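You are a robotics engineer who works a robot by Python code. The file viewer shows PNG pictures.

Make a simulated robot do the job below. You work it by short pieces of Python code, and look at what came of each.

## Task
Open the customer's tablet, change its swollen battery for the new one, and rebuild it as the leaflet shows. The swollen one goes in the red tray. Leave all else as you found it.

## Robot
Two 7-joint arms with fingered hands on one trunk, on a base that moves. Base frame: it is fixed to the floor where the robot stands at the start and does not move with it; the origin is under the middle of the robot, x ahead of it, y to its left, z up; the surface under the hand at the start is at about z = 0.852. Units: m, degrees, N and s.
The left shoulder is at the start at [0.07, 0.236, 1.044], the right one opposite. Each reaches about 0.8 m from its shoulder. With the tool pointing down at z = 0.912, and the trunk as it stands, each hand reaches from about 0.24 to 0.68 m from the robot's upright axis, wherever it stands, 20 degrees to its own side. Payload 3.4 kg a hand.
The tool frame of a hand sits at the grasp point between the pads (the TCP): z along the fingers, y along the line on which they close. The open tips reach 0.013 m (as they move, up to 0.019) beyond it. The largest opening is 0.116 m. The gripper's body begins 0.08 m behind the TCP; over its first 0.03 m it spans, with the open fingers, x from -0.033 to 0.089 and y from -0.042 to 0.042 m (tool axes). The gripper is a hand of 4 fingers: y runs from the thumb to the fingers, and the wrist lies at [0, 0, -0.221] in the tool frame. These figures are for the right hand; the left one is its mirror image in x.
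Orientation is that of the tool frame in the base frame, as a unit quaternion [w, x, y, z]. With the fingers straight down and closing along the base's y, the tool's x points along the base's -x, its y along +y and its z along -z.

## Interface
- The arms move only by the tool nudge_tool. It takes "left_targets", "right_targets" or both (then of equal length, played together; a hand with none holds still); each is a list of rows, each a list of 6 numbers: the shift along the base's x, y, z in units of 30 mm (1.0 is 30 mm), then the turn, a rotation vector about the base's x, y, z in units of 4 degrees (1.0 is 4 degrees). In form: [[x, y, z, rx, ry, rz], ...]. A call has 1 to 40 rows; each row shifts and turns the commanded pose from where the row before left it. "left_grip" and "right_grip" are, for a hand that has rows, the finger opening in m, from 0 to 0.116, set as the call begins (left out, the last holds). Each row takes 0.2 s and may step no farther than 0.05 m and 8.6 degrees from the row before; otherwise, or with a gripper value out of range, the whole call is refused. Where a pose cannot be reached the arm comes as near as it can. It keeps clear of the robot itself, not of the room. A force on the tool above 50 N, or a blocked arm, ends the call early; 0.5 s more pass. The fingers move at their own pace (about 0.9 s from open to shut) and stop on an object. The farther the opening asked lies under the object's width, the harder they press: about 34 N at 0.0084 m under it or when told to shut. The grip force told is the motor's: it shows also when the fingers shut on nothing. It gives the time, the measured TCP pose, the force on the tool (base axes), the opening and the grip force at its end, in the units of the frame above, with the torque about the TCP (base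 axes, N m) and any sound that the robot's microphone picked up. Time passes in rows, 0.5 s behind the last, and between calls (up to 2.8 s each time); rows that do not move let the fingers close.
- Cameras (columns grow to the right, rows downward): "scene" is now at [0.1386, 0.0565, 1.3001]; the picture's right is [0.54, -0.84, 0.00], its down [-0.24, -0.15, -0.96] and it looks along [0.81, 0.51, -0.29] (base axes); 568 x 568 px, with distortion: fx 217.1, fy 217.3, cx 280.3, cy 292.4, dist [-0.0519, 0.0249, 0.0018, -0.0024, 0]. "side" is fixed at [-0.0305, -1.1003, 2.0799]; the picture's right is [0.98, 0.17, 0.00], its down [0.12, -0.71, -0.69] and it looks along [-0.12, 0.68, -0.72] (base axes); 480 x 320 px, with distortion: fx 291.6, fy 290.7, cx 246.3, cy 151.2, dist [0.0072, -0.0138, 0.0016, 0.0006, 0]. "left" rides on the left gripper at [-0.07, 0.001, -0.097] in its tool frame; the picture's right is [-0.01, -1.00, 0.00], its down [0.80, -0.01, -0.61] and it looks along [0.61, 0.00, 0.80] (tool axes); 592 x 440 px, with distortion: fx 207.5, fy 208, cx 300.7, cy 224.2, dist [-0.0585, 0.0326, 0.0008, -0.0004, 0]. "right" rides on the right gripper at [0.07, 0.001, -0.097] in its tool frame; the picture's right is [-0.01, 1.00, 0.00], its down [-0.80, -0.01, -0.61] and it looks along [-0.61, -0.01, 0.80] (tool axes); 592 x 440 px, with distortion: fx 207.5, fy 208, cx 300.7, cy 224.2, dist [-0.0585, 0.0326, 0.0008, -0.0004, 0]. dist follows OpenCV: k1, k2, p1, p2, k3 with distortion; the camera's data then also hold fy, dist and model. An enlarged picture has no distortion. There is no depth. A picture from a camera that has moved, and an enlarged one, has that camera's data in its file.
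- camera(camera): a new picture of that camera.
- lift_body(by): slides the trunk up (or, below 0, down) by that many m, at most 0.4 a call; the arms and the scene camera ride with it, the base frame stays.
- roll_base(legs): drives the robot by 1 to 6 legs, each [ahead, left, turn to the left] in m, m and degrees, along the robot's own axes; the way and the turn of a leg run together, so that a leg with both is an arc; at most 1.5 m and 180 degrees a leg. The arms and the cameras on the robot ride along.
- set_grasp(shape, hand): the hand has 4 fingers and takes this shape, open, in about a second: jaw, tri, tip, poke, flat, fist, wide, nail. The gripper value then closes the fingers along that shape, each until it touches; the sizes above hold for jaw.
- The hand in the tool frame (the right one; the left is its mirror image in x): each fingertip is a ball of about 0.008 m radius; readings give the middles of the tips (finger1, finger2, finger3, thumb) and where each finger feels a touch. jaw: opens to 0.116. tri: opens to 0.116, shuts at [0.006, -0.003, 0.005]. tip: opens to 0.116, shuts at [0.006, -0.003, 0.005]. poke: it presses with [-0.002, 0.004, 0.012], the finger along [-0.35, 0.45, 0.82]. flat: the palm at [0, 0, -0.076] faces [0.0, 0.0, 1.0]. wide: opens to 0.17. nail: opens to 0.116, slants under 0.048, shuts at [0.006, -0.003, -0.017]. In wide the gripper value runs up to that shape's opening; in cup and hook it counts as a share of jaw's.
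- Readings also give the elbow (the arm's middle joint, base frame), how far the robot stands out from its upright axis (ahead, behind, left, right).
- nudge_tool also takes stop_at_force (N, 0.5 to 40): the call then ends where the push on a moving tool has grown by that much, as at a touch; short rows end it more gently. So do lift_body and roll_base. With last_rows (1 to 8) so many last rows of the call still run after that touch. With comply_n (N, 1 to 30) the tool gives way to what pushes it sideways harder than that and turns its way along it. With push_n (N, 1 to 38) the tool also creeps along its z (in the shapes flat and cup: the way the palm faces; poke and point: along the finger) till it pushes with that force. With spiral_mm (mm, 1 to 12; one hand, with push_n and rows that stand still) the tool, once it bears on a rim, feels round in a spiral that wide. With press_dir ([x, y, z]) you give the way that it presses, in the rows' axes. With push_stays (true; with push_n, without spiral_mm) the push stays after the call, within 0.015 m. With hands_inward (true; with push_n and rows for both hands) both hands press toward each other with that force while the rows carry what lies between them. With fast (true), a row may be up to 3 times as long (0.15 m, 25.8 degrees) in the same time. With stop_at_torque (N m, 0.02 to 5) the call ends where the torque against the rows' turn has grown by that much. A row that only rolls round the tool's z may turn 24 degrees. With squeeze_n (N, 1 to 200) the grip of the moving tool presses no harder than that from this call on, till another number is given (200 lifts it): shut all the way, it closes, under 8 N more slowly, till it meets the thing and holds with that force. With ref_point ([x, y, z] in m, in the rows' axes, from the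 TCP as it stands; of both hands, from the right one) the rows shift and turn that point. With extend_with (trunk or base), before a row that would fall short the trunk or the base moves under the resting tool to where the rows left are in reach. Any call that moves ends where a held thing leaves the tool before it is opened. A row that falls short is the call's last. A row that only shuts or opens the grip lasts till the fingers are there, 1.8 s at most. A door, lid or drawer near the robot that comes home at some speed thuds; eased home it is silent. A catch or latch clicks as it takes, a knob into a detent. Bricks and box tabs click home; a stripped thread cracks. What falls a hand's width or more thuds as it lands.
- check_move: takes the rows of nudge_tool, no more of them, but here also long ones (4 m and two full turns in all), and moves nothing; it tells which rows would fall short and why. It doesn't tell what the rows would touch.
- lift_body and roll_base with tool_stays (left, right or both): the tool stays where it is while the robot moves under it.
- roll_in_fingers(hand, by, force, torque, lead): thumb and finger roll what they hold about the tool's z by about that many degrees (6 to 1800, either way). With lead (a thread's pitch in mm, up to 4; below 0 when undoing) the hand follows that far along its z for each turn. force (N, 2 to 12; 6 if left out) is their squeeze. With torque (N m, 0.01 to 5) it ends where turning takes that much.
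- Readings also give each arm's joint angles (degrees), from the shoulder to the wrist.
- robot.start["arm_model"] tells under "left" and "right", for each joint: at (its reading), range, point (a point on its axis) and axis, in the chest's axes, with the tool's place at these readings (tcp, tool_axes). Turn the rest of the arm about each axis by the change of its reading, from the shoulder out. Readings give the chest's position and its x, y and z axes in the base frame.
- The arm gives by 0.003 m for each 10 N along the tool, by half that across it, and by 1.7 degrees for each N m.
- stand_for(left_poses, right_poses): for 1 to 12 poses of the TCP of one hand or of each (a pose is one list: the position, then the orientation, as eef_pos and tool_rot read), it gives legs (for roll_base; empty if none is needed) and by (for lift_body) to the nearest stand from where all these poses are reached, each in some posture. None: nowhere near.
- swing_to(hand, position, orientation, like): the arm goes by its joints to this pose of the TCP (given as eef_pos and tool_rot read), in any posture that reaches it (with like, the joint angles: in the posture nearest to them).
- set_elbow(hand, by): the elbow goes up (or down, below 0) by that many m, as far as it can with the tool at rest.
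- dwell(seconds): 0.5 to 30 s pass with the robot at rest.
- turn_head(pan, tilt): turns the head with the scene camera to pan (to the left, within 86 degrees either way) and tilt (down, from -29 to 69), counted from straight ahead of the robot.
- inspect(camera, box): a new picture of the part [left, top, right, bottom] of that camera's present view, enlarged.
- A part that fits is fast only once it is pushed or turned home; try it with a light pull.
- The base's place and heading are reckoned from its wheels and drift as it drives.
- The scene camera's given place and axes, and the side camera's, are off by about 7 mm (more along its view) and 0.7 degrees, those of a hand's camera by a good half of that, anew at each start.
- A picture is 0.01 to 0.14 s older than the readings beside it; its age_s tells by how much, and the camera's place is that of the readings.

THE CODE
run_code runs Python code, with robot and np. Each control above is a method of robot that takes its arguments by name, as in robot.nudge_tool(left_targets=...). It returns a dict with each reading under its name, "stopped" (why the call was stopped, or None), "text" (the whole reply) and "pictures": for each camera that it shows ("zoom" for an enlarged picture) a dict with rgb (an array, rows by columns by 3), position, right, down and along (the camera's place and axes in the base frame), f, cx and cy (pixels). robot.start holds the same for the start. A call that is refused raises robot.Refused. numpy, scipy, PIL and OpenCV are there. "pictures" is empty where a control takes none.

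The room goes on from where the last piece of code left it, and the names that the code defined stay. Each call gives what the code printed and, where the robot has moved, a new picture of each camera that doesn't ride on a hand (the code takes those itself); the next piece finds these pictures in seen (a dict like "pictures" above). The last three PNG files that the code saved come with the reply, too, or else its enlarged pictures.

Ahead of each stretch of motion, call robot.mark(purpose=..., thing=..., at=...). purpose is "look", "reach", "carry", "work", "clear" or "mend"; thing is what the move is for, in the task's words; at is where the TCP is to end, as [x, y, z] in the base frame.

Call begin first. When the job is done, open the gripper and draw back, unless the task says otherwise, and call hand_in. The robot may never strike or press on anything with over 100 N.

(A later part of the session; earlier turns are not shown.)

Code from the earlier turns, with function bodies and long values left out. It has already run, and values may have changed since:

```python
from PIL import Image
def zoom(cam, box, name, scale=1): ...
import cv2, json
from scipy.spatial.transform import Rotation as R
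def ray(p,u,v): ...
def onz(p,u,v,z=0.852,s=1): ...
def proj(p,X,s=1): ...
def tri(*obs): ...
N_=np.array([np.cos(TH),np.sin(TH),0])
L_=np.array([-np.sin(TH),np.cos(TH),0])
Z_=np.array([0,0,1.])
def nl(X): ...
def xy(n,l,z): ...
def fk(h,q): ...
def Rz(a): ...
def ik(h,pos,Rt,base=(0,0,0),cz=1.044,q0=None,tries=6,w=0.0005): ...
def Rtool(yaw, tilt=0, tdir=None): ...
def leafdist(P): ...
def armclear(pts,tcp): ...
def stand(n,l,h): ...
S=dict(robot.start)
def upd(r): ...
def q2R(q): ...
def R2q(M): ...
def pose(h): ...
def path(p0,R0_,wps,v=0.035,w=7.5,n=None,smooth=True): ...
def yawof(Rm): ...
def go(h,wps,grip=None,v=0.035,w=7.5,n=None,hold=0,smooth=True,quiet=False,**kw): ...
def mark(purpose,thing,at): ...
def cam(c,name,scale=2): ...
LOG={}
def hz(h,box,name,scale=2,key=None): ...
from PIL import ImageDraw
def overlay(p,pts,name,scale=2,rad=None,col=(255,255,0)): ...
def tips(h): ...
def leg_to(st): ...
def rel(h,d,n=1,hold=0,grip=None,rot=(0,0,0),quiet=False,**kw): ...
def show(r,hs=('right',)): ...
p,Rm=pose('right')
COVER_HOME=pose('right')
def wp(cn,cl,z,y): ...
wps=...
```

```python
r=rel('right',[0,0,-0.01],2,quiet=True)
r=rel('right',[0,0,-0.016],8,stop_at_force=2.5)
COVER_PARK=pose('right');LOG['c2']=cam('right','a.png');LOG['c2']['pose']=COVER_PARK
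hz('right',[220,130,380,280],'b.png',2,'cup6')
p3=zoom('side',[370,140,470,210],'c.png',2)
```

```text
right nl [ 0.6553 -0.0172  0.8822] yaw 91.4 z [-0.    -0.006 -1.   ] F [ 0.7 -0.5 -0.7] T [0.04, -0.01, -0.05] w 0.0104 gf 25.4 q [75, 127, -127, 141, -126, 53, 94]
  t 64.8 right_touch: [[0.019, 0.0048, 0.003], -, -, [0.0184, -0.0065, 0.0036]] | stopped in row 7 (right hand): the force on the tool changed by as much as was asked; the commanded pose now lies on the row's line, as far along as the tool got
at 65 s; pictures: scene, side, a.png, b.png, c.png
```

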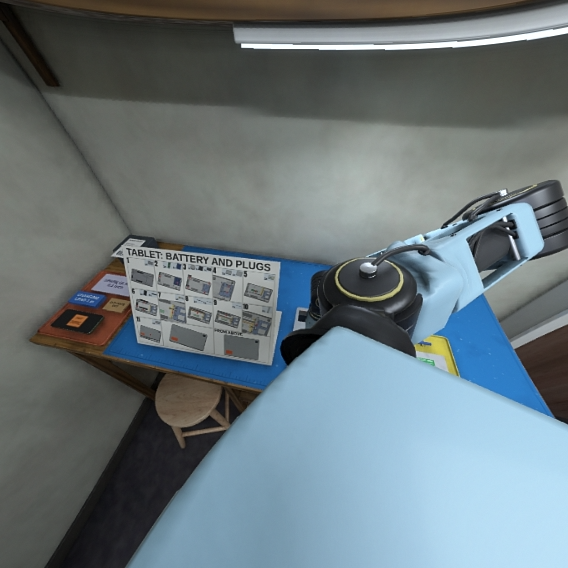

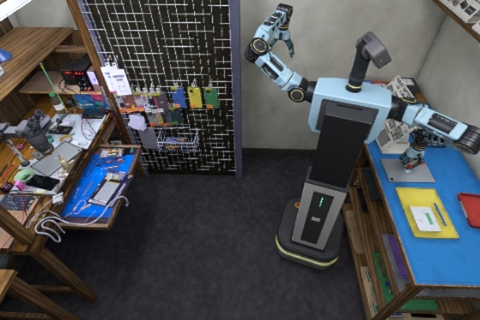

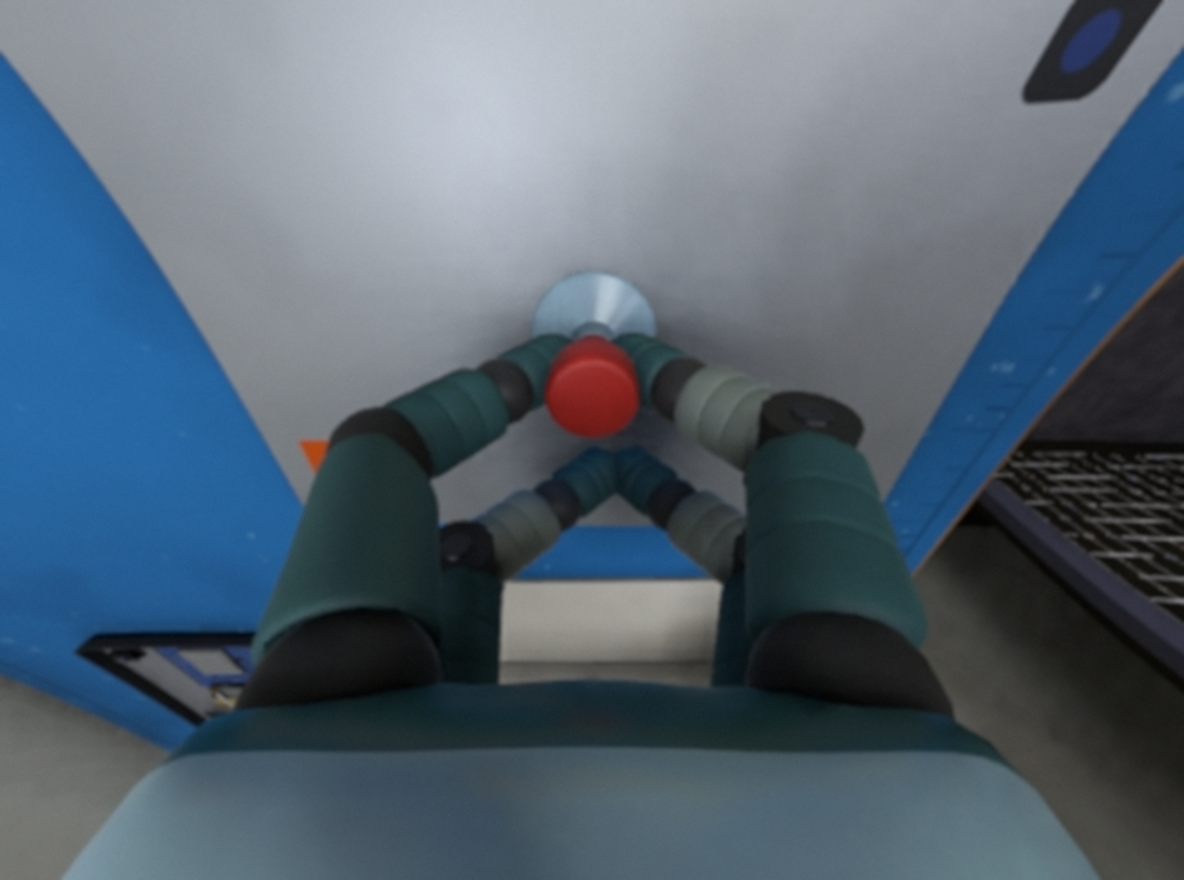

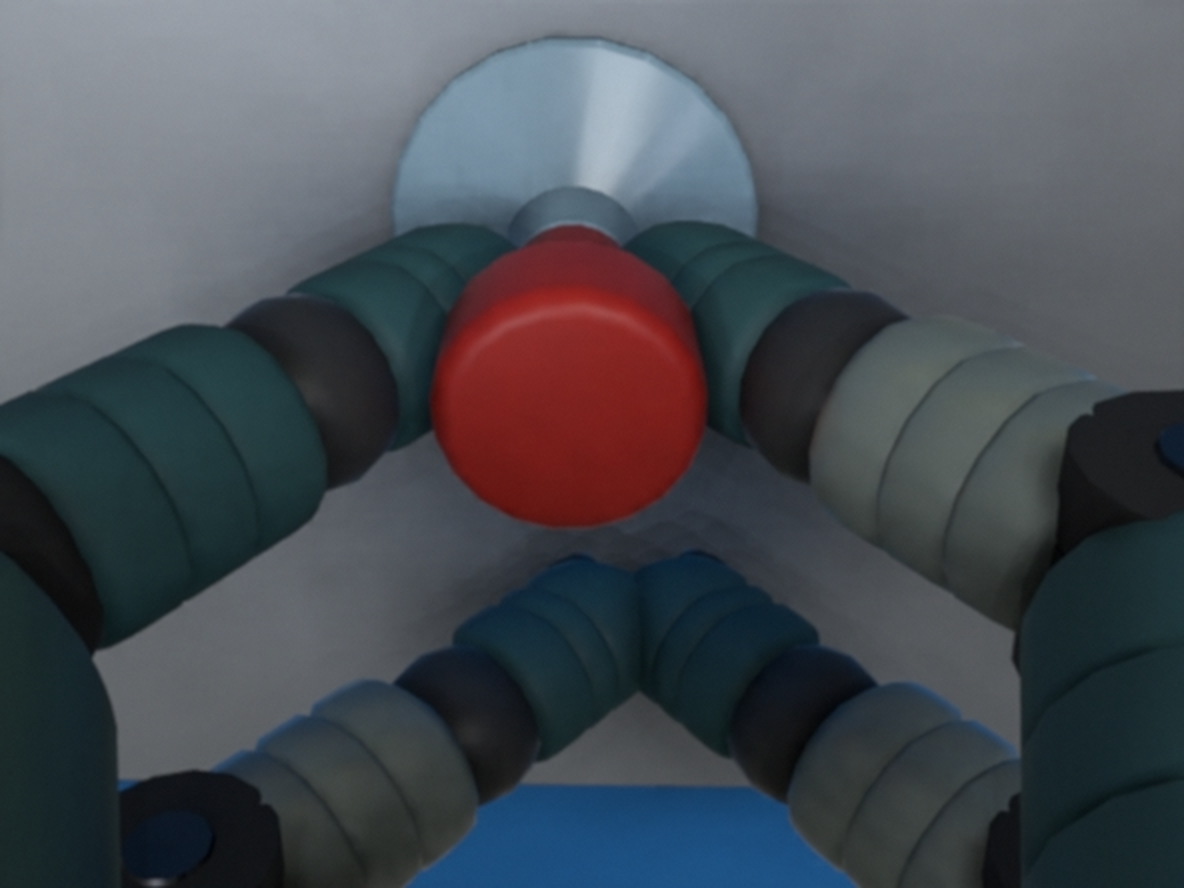

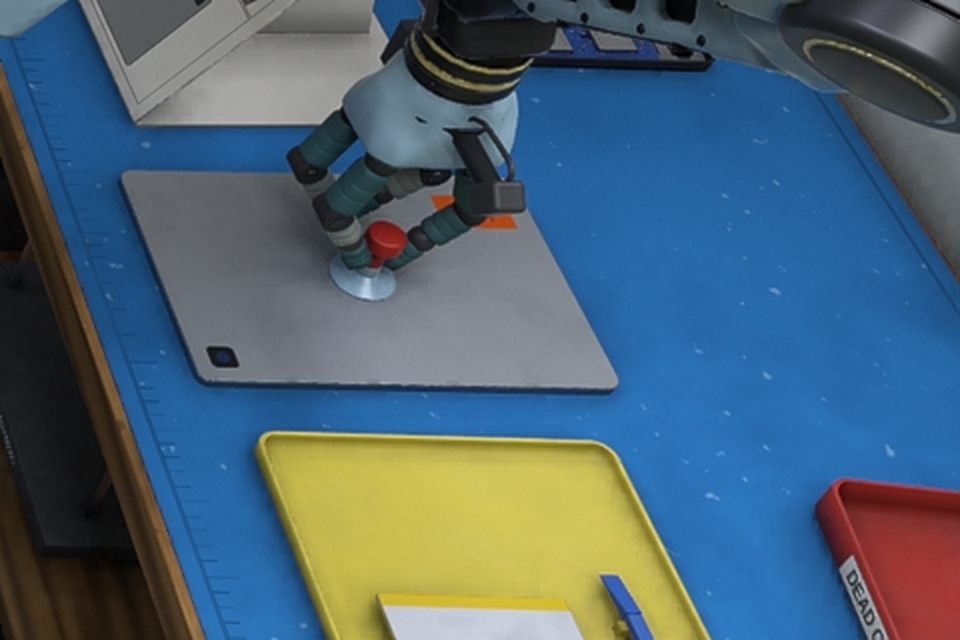

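```python
p,Rm=pose('right')
mark('clear','the back cover',p+np.array([0,0,0.05]))
r=rel('right',[0,0,0],1,grip=0.045,quiet=True)
tgt=xy(0.875,0.255,0.96)
mark('reach','the bracket',tgt)
r=go('right',[(p+np.array([0,0,0.045]),Rm),(xy(0.80,-0.02,0.955),Rtool(100)),(xy(0.875,0.1,0.96),Rtool(135)),(tgt,Rtool(178.5))])
r=upd(robot.set_grasp(shape='nail',hand='right'));show(r);print(S['right_fingertips'])
LOG['o1']=cam('right','a.png');LOG['o1']['pose']=pose('right')
hz('right',[130,0,470,250],'b.png',2,'o1z')
```

```text
right nl [ 0.6625 -0.0182  0.9122] yaw 91.4 z [-0.    -0.006 -1.   ] F [-0.1  0.9  0.3] T [0.01, 0.0, -0.02] w 0.0445 gf 0.0 q [72, 132, -118, 143, -119, 57, 88]
  t 67.3 right hand out of reach, approached as far as the arm can: row 2 (row 2: joint 4 at its end (1 is at the shoulder); short by 0.013 m and 0.0 degrees)
right nl [ 0.6623 -0.0184  0.9123] yaw 91.4 z [-0.    -0.006 -1.   ] F [-0.  -0.1  0.1] T [-0.01, -0.01, 0.0] w 0.115 gf 0.0 q [72, 132, -118, 144, -119, 57, 88]
  t 68.2 
[[0.0189, 0.0647, 0.006], [-0.0184, 0.0647, 0.0049], [-0.0194, -0.0651, 0.0054], [0.0186, -0.0663, 0.0049]]
at 68 s; pictures: scene, side, a.png, b.png
```

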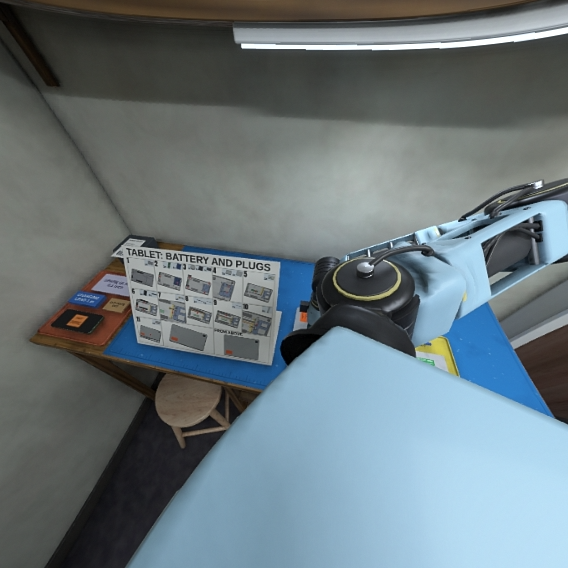

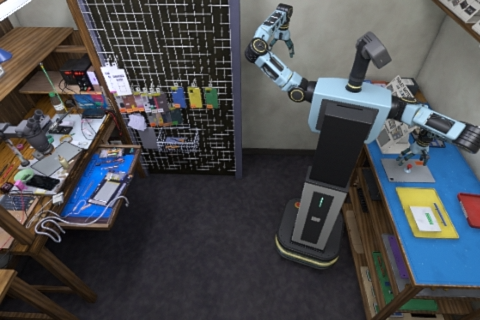

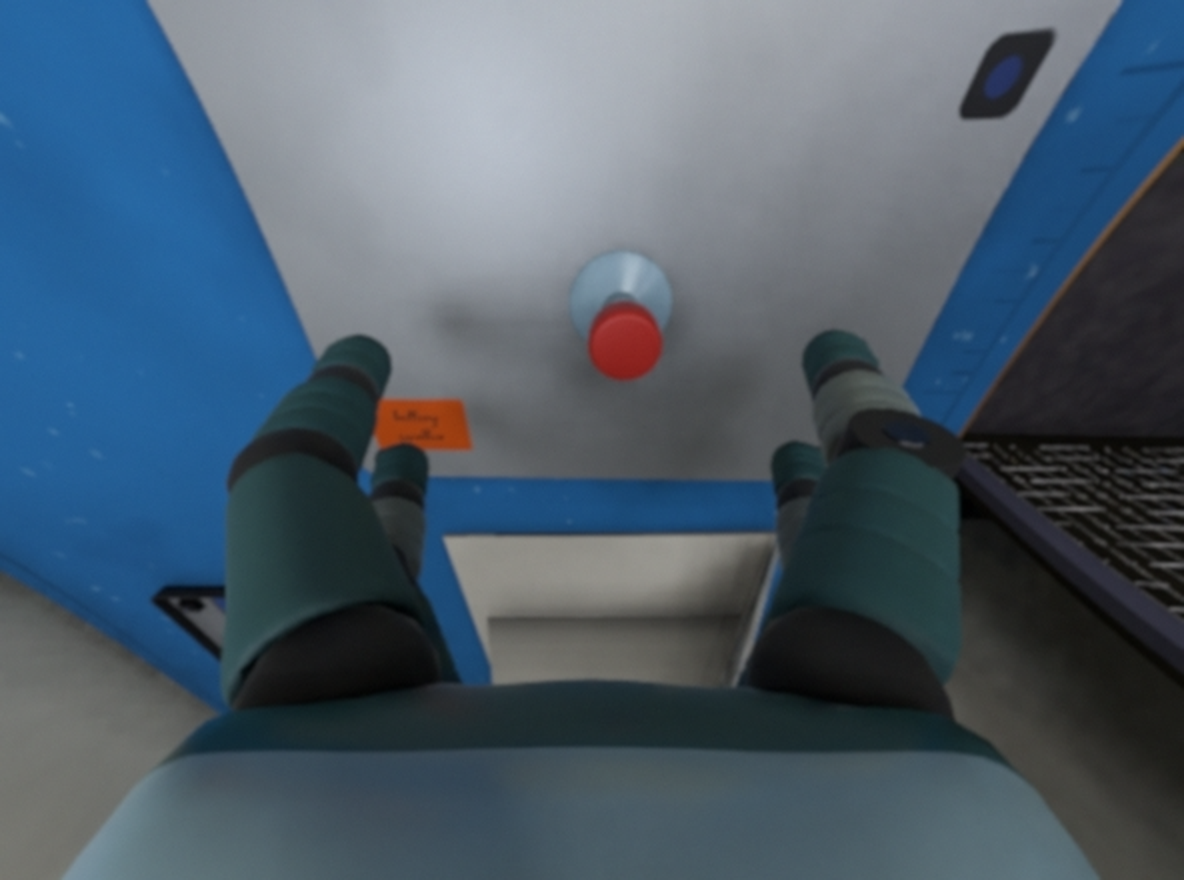

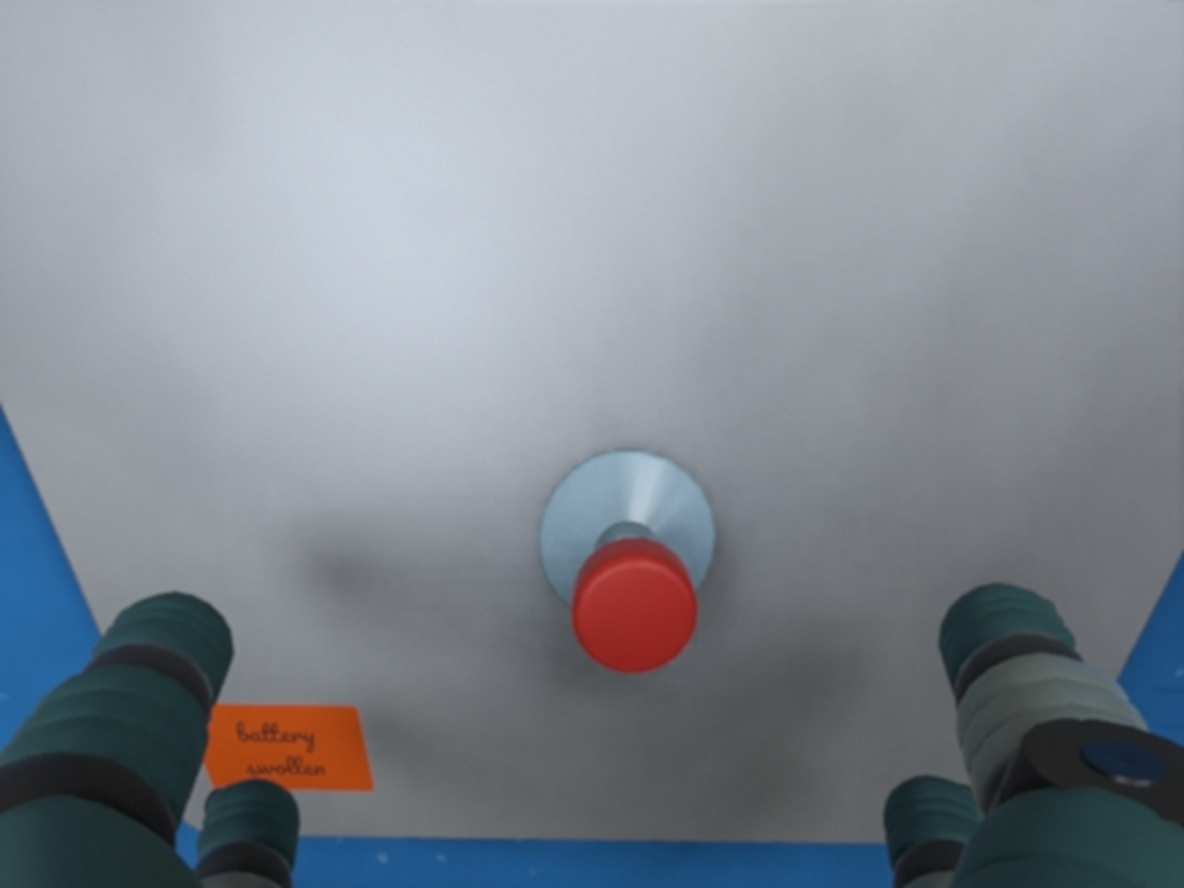

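```python
_go=go
def go(h,wps,**kw):
    r=_go(h,wps,**kw)
    if 'out of reach' in r['text'] or (r['stopped'] and 'stop_at_force' not in kw): raise RuntimeError('move ended early: '+str(r['stopped']))
    return r
r=go('right',[(xy(0.70,-0.018,0.935),Rtool(91)),(xy(0.81,-0.01,0.955),Rtool(105)),(xy(0.875,0.1,0.96),Rtool(138)),(tgt,Rtool(178.5))])
LOG['o1']=cam('right','a.png');LOG['o1']['pose']=pose('right')
hz('right',[150,0,450,225],'b.png',2,'o1z')
```

```text
right nl [0.8763 0.257  0.9602] yaw 178.6 z [-0.007 -0.005 -1.   ] F [-0.2  0.6  0. ] T [0.0, 0.0, -0.02] w 0.1155 gf 0.2 q [78, 71, -91, 69, -88, 77, -18]
  t 72.0
at 72 s; pictures: scene, side, a.png, b.png
```

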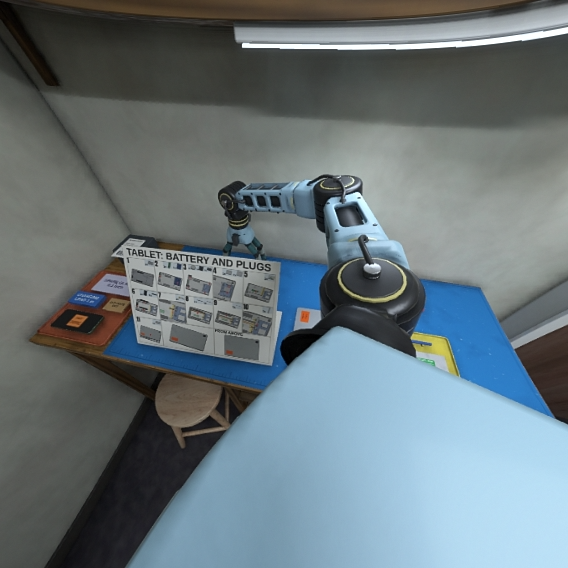

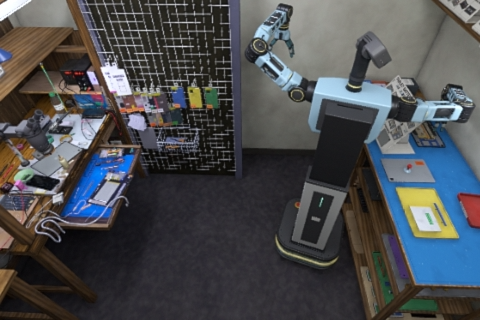

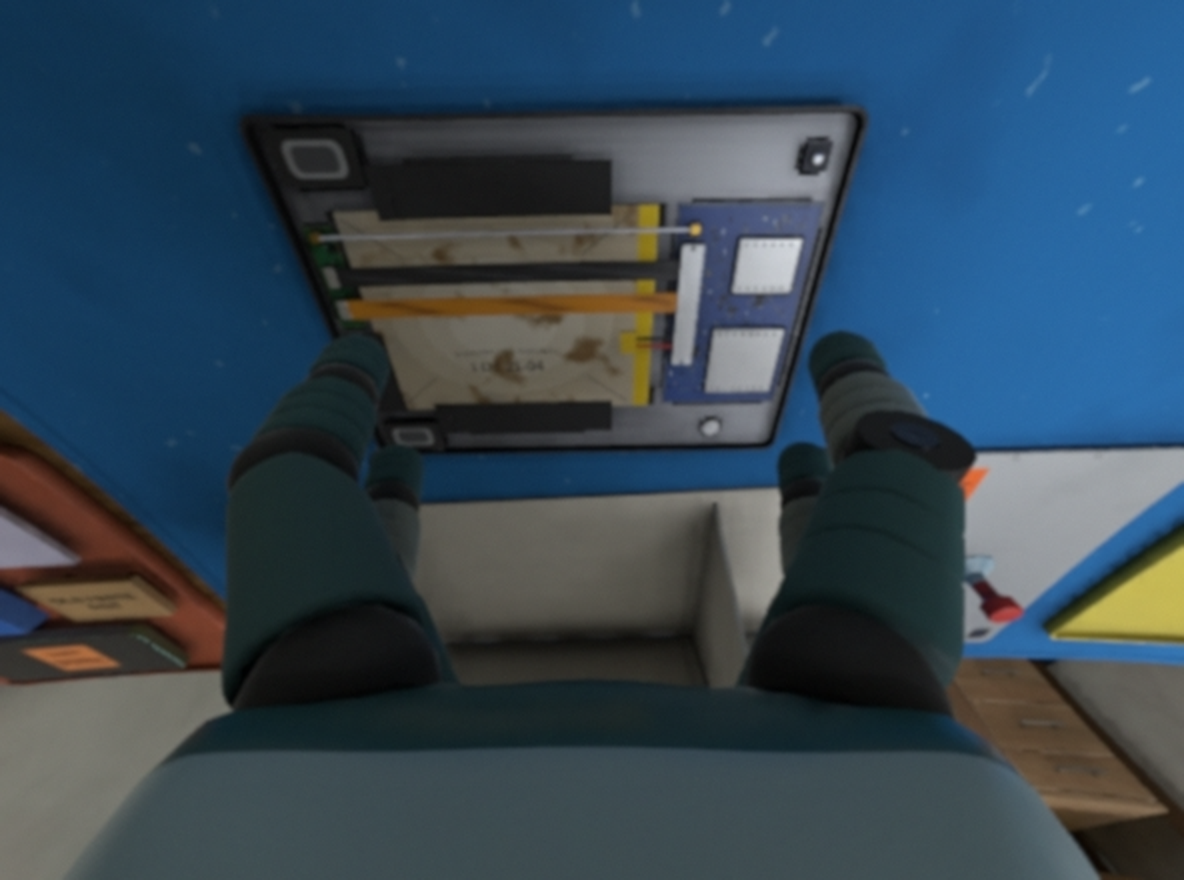

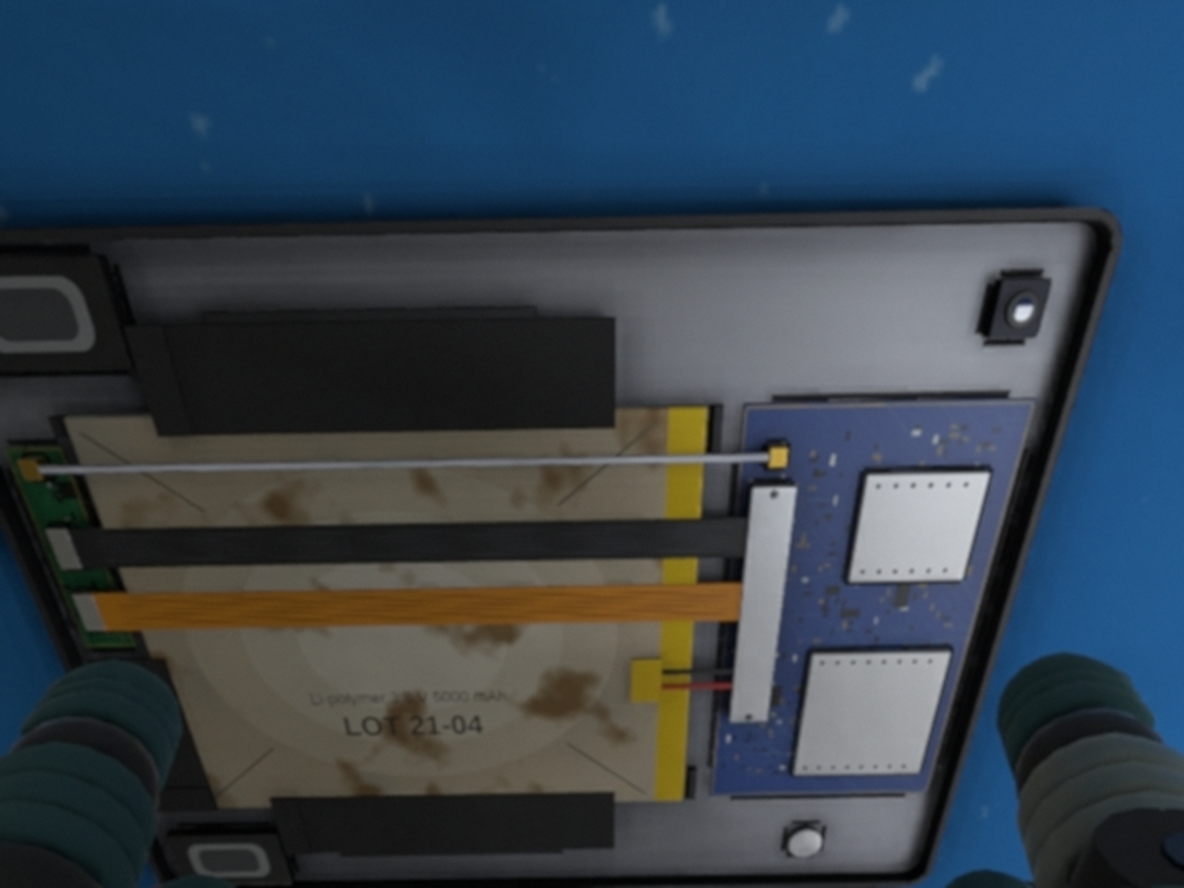

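```python
def snap(h,box,key=None):
    r=robot.inspect(camera=h,box=[int(b) for b in box]);p=r['pictures']['zoom']
    if h in('left','right'): p['pose']=pose(h)
    if key: LOG[key]=p
    return p
CAMFIX={'right':(np.zeros(3),np.zeros(3))}
def fixcam(p,h='right'):
    # apply mount correction (given in tool frame) to a hand picture
    if 'pose' not in p: return p
    t,rv=CAMFIX[h];P,Rm=p['pose'];q=dict(p);Q=Rm@R.from_rotvec(rv).as_matrix()@Rm.T
    q['position']=np.array(p['position'])+Rm@t
    for k in('right','down','along'): q[k]=Q@np.array(p[k])
    return q
def projN(p,X):
    X=X-np.array(p['position']);c=np.stack([X@np.array(p['right']),X@np.array(p['down']),X@np.array(p['along'])],-1)
    x=c[...,0]/c[...,2];y=c[...,1]/c[...,2]
    if p.get('dist') is not None and np.any(p['dist']):
        k1,k2,p1,p2,k3=p['dist'];r2=x*x+y*y;k=1+k1*r2+k2*r2*r2+k3*r2**3
        x,y=x*k+2*p1*x*y+p2*(r2+2*x*x),y*k+p1*(r2+2*y*y)+2*p2*x*y
    return p['f']*x+p['cx'],p.get('fy',p['f'])*y+p['cy'],c[...,2]
def ortho(ps,n0,n1,l0,l1,z,res=0.0002,name=None,grid=0.01,gain=1.0,gamma=1.0,marks=()):
    # picture: up=+n, right=-l
    ns=n1-(np.arange(int(round((n1-n0)/res)))+0.5)*res;ls=l1-(np.arange(int(round((l1-l0)/res)))+0.5)*res
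    X=ns[:,None,None]*N_+ls[None,:,None]*L_+z*Z_
    out=np.zeros(X.shape[:2]+(3,),np.float32);W=np.zeros(X.shape[:2],np.float32)
    for p in ps:
        p=fixcam(p);u,v,d=projN(p,X);H,Wd=p['rgb'].shape[:2]
        w=np.clip(np.minimum(np.minimum(u,Wd-1-u),np.minimum(v,H-1-v)),0,40)*(d>0)*(p['f']/1000)**4
        im=cv2.remap(p['rgb'],u.astype(np.float32),v.astype(np.float32),cv2.INTER_CUBIC)
        out+=im*w[...,None];W+=w
    out=out/np.maximum(W,1e-9)[...,None]
    out=(255*np.clip(out*gain/255,0,1)**gamma).astype(np.uint8)
    if name:
        im=Image.fromarray(out);d=ImageDraw.Draw(im)
        if grid:
            for n in np.arange(np.ceil(n0/grid)*grid,n1,grid):
                y=(n1-n)/res;d.line([0,y,12,y],fill=(255,255,0));d.text((14,y-5),'%.3f'%n,fill=(255,255,0))
            for l in np.arange(np.ceil(l0/grid)*grid,l1,grid):
                x=(l1-l)/res;d.line([x,0,x,12],fill=(255,255,0));d.text((x-12,14),'%.3f'%l,fill=(255,255,0))
        for (n,l) in marks:
            x=(l1-l)/res;y=(n1-n)/res;d.line([x-7,y,x+7,y],fill=(255,0,255));d.line([x,y-7,x,y+7],fill=(255,0,255))
        im.save(name)
    return out
def tiles(h,x0,y0,x1,y1,w=112,hh=84):
    nx=max(1,int(np.ceil((x1-x0-12)/(w-12))));ny=max(1,int(np.ceil((y1-y0-10)/(hh-10))))
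    return [snap(h,[x,y,x+w,y+hh]) for y in np.linspace(y0,max(y0,y1-hh),ny) for x in np.linspace(x0,max(x0,x1-w),nx)]
LOG['t0']=tiles('right',115,45,440,232);print(len(LOG['t0']))
_=ortho(LOG['t0'],0.78,0.97,0.135,0.405,0.859,0.0002,'a.png',gamma=0.7)
_=ortho(LOG['t0'],0.83,0.93,0.17,0.26,0.859,0.0001,'b.png',gamma=0.7)
_=ortho(LOG['t0'],0.83,0.95,0.31,0.40,0.859,0.0001,'c.png',gamma=0.6)
```

```text
12
at 72 s; pictures: a.png, b.png, c.png
```

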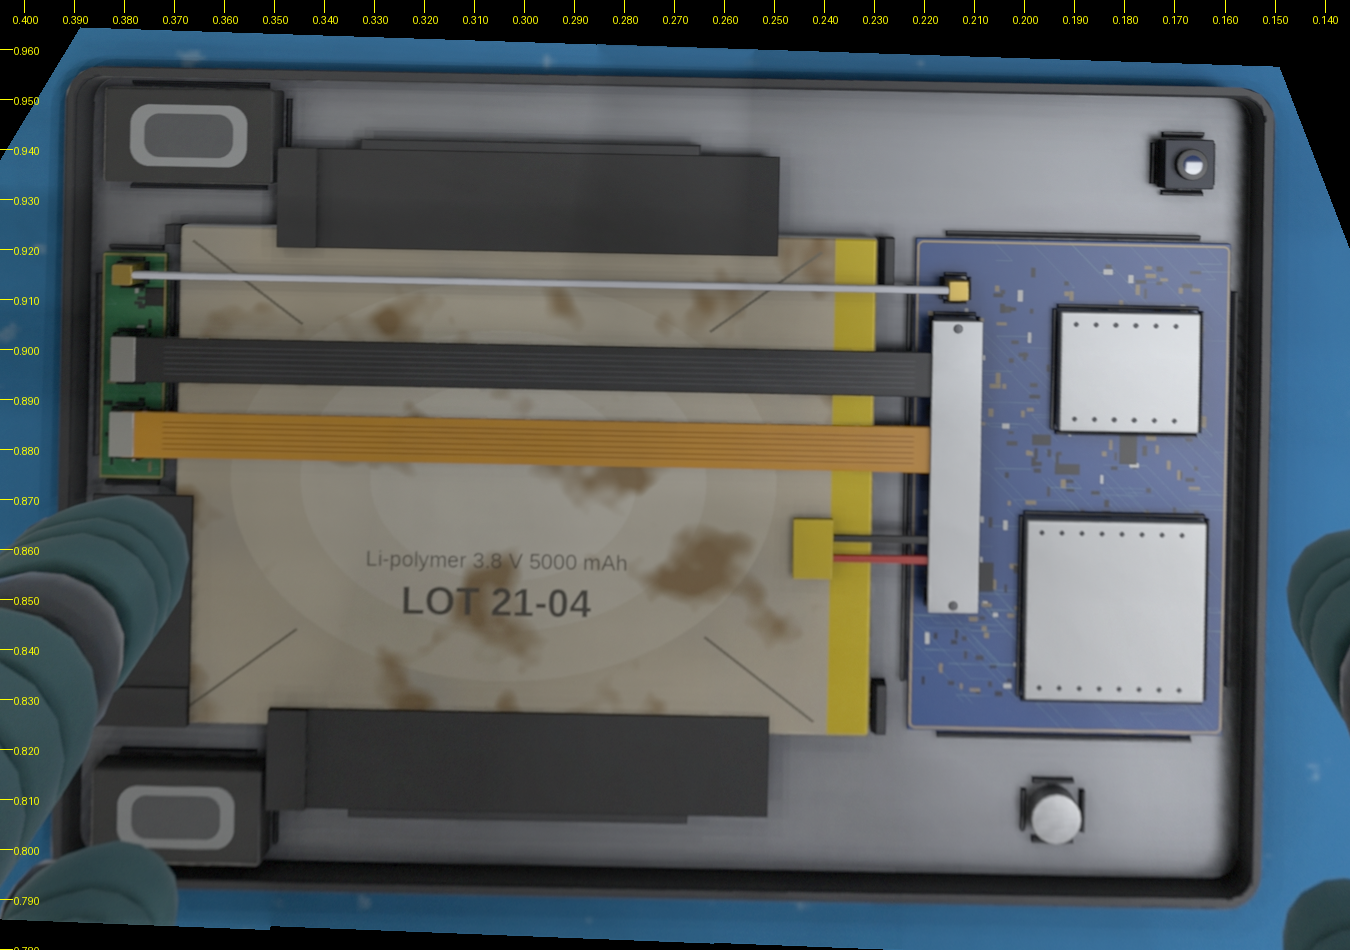

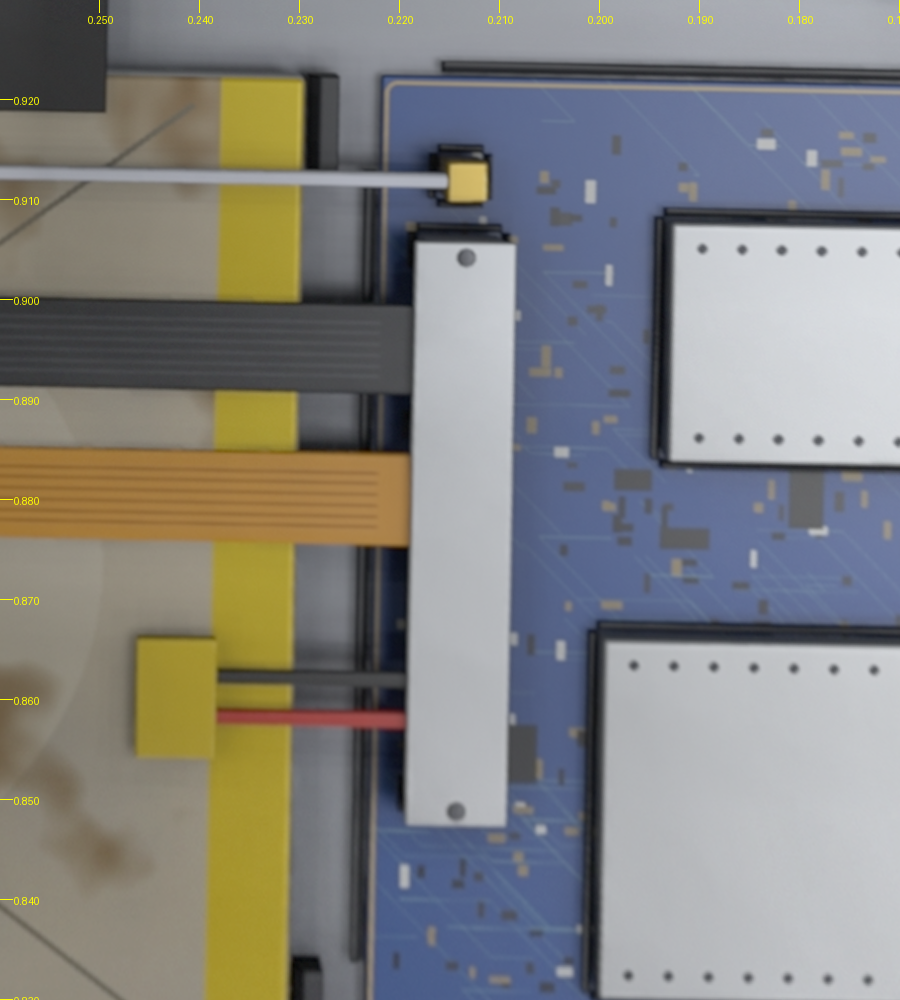

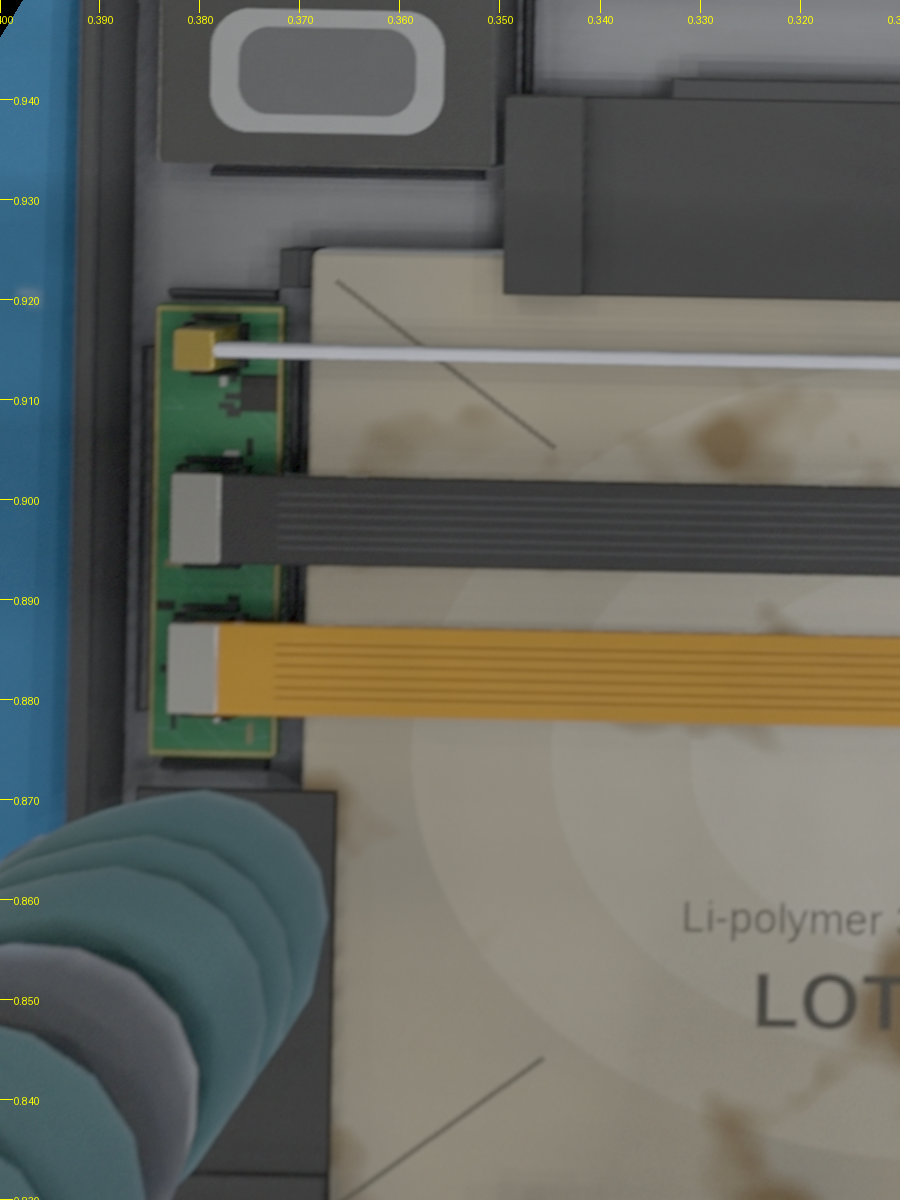

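```python
YA=178.9
tgt=xy(0.876,0.2135,0.885)
mark('reach','the bracket',xy(0.876,0.2135,0.85))
r=go('right',[(tgt,Rtool(YA))],grip=0.02,v=0.015,hold=1);print(S['right_fingertips'])
LOG['b1']=snap('right',[236,140,366,290])
p=LOG['b1'];print(p['rgb'].shape)
overlay(p,tips('right'),'a.png',2,0.0065)
p3=zoom('side',[405,118,445,148],'b.png',2)
```

```text
right nl [0.8764 0.2124 0.8849] yaw 178.5 z [ 0.002  0.004 -1.   ] F [-0.  -1.2 -0.5] T [0.01, 0.0, 0.01] w 0.02 gf 0.0 q [68, 75, -94, 72, -87, 63, -19]
  t 74.1 
[[0.019, 0.0187, -0.0181], [-0.0189, 0.019, -0.0181], [-0.0195, -0.0182, -0.0177], [0.0184, -0.0168, -0.0178]]
(444, 592, 3)
at 74 s; pictures: scene, side, a.png, b.png
```

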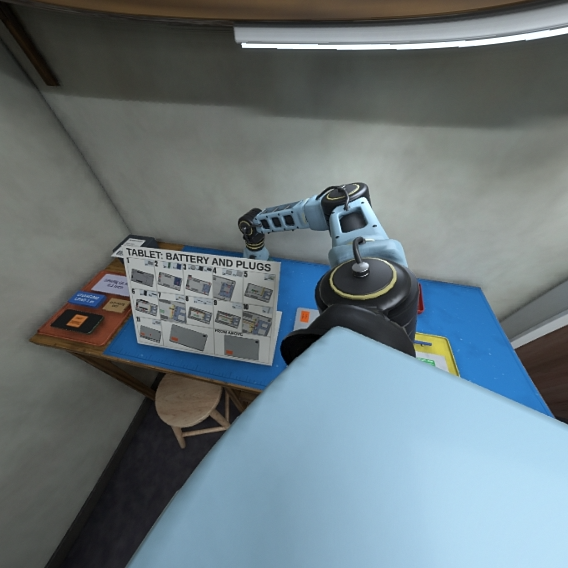

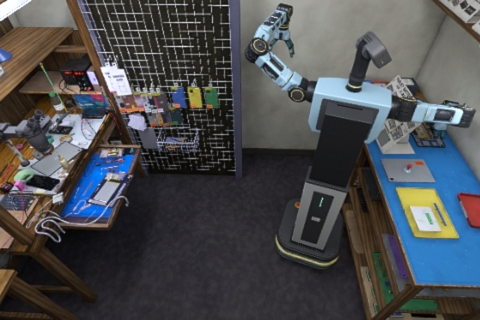

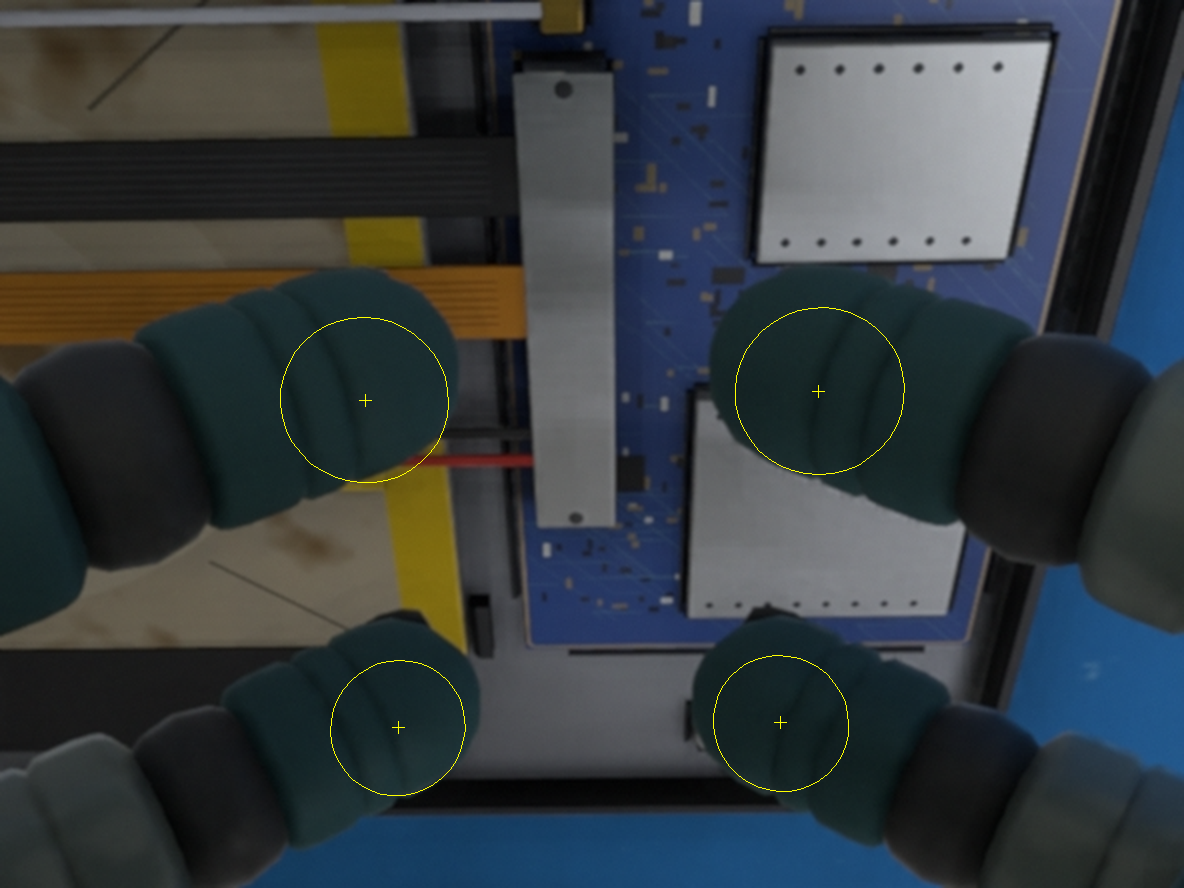

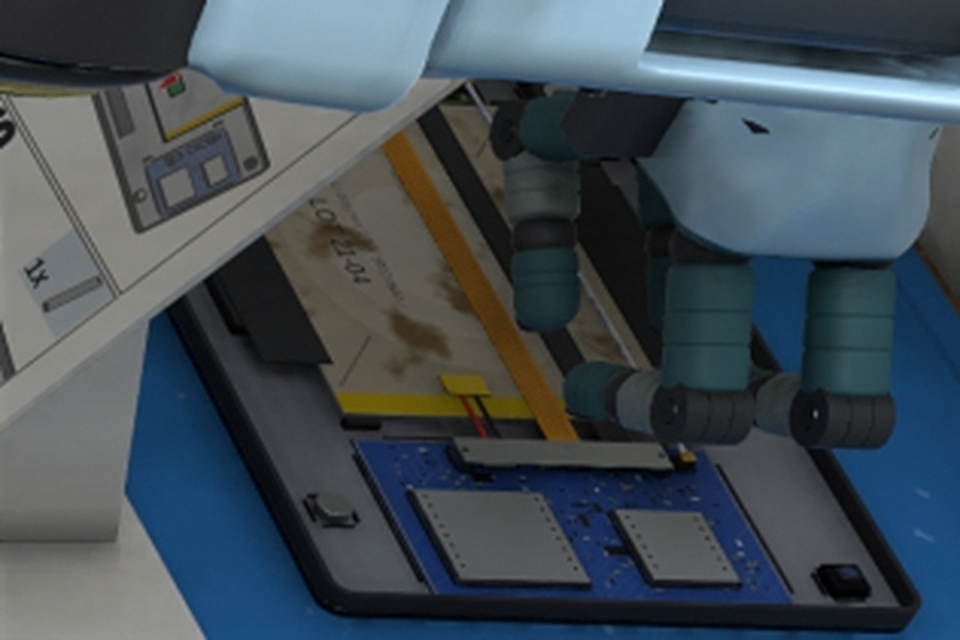

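```python
LOG['t1']=tiles('right',60,20,440,200)
def gray(x): return cv2.cvtColor(x,cv2.COLOR_RGB2GRAY).astype(np.float32)
def patchshift(A,B,n,l,z,s=0.005,res=0.0001,m=0.003):
    a=gray(ortho(A,n-s,n+s,l-s,l+s,z,res));b=gray(ortho(B,n-s-m,n+s+m,l-s-m,l+s+m,z,res))
    c=cv2.matchTemplate(b,a,cv2.TM_CCOEFF_NORMED);_,mx,_,(x,y)=cv2.minMaxLoc(c)
    dx=dy=0
    if 0<x<c.shape[1]-1: dx=0.5*(c[y,x-1]-c[y,x+1])/(c[y,x-1]-2*c[y,x]+c[y,x+1])
    if 0<y<c.shape[0]-1: dy=0.5*(c[y-1,x]-c[y+1,x])/(c[y-1,x]-2*c[y,x]+c[y+1,x])
    return m-(y+dy)*res,m-(x+dx)*res,mx
def stereo(A,B,n,l,z=0.859,**kw):
    dn,dl,mx=patchshift(A,B,n,l,z,**kw)
    oa=np.array(fixcam(A[0])['position']);ob=np.array(fixcam(B[0])['position']);M=np.zeros((3,3));b=np.zeros(3);Ms=[]
    for o,X in((oa,xy(n,l,z)),(ob,xy(n+dn,l+dl,z))):
        d=X-o;d/=np.linalg.norm(d);Q=np.eye(3)-np.outer(d,d);M+=Q;b+=Q@o;Ms.append((Q,o))
    X=np.linalg.solve(M,b);return nl(X),round(np.linalg.norm(Ms[0][0]@(X-Ms[0][1]))*1000,2),round(mx,2)
for k,(n,l,s) in dict(brk=(0.904,0.2135,.002),board=(0.912,0.203,.004),board2=(0.893,0.203,.004),shield=(0.905,0.183,.003),coaxplug=(0.912,0.213,.0025),bat1=(0.906,0.327,.005),bat2=(0.908,0.293,.004),bat3=(0.917,0.245,.004),flexb=(0.895,0.222,.003),strip=(0.9385,0.2495,.002),stripL=(0.921,0.3495,.002),flexL=(0.898,0.378,.003)).items():
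    print(k,stereo(LOG['t0'],LOG['t1'],n,l,s=s,m=0.004))
p=hz('right',[251,205,351,280],'a.png',2)
p3=zoom('side',[420,128,442,143],'b.png',2)
_=ortho(LOG['t1'],0.83,0.97,0.135,0.405,0.859,0.0002,'c.png',gamma=0.7)
```

```text
brk (array([0.904 , 0.2135, 0.8587]), np.float64(0.09), 0.94)
board (array([0.9112, 0.2018, 0.8543]), np.float64(0.03), 0.97)
board2 (array([0.8918, 0.2018, 0.8546]), np.float64(0.06), 0.72)
shield (array([0.9043, 0.1818, 0.8558]), np.float64(0.04), 0.99)
coaxplug (array([0.9119, 0.2129, 0.8583]), np.float64(0.05), 0.84)
bat1 (array([0.9058, 0.3275, 0.8578]), np.float64(0.08), 0.97)
bat2 (array([0.9083, 0.2931, 0.8589]), np.float64(0.34), 0.95)
bat3 (array([0.9169, 0.245 , 0.8578]), np.float64(0.09), 0.84)
flexb (array([0.8948, 0.2219, 0.8584]), np.float64(0.0), 0.77)
strip (array([0.9387, 0.2495, 0.858 ]), np.float64(0.25), 0.94)
stripL (array([0.92  , 0.3526, 0.8526]), np.float64(0.22), 0.61)
flexL (array([0.9016, 0.3748, 0.8643]), np.float64(2.24), 0.0)
at 74 s; pictures: a.png, b.png, c.png
```

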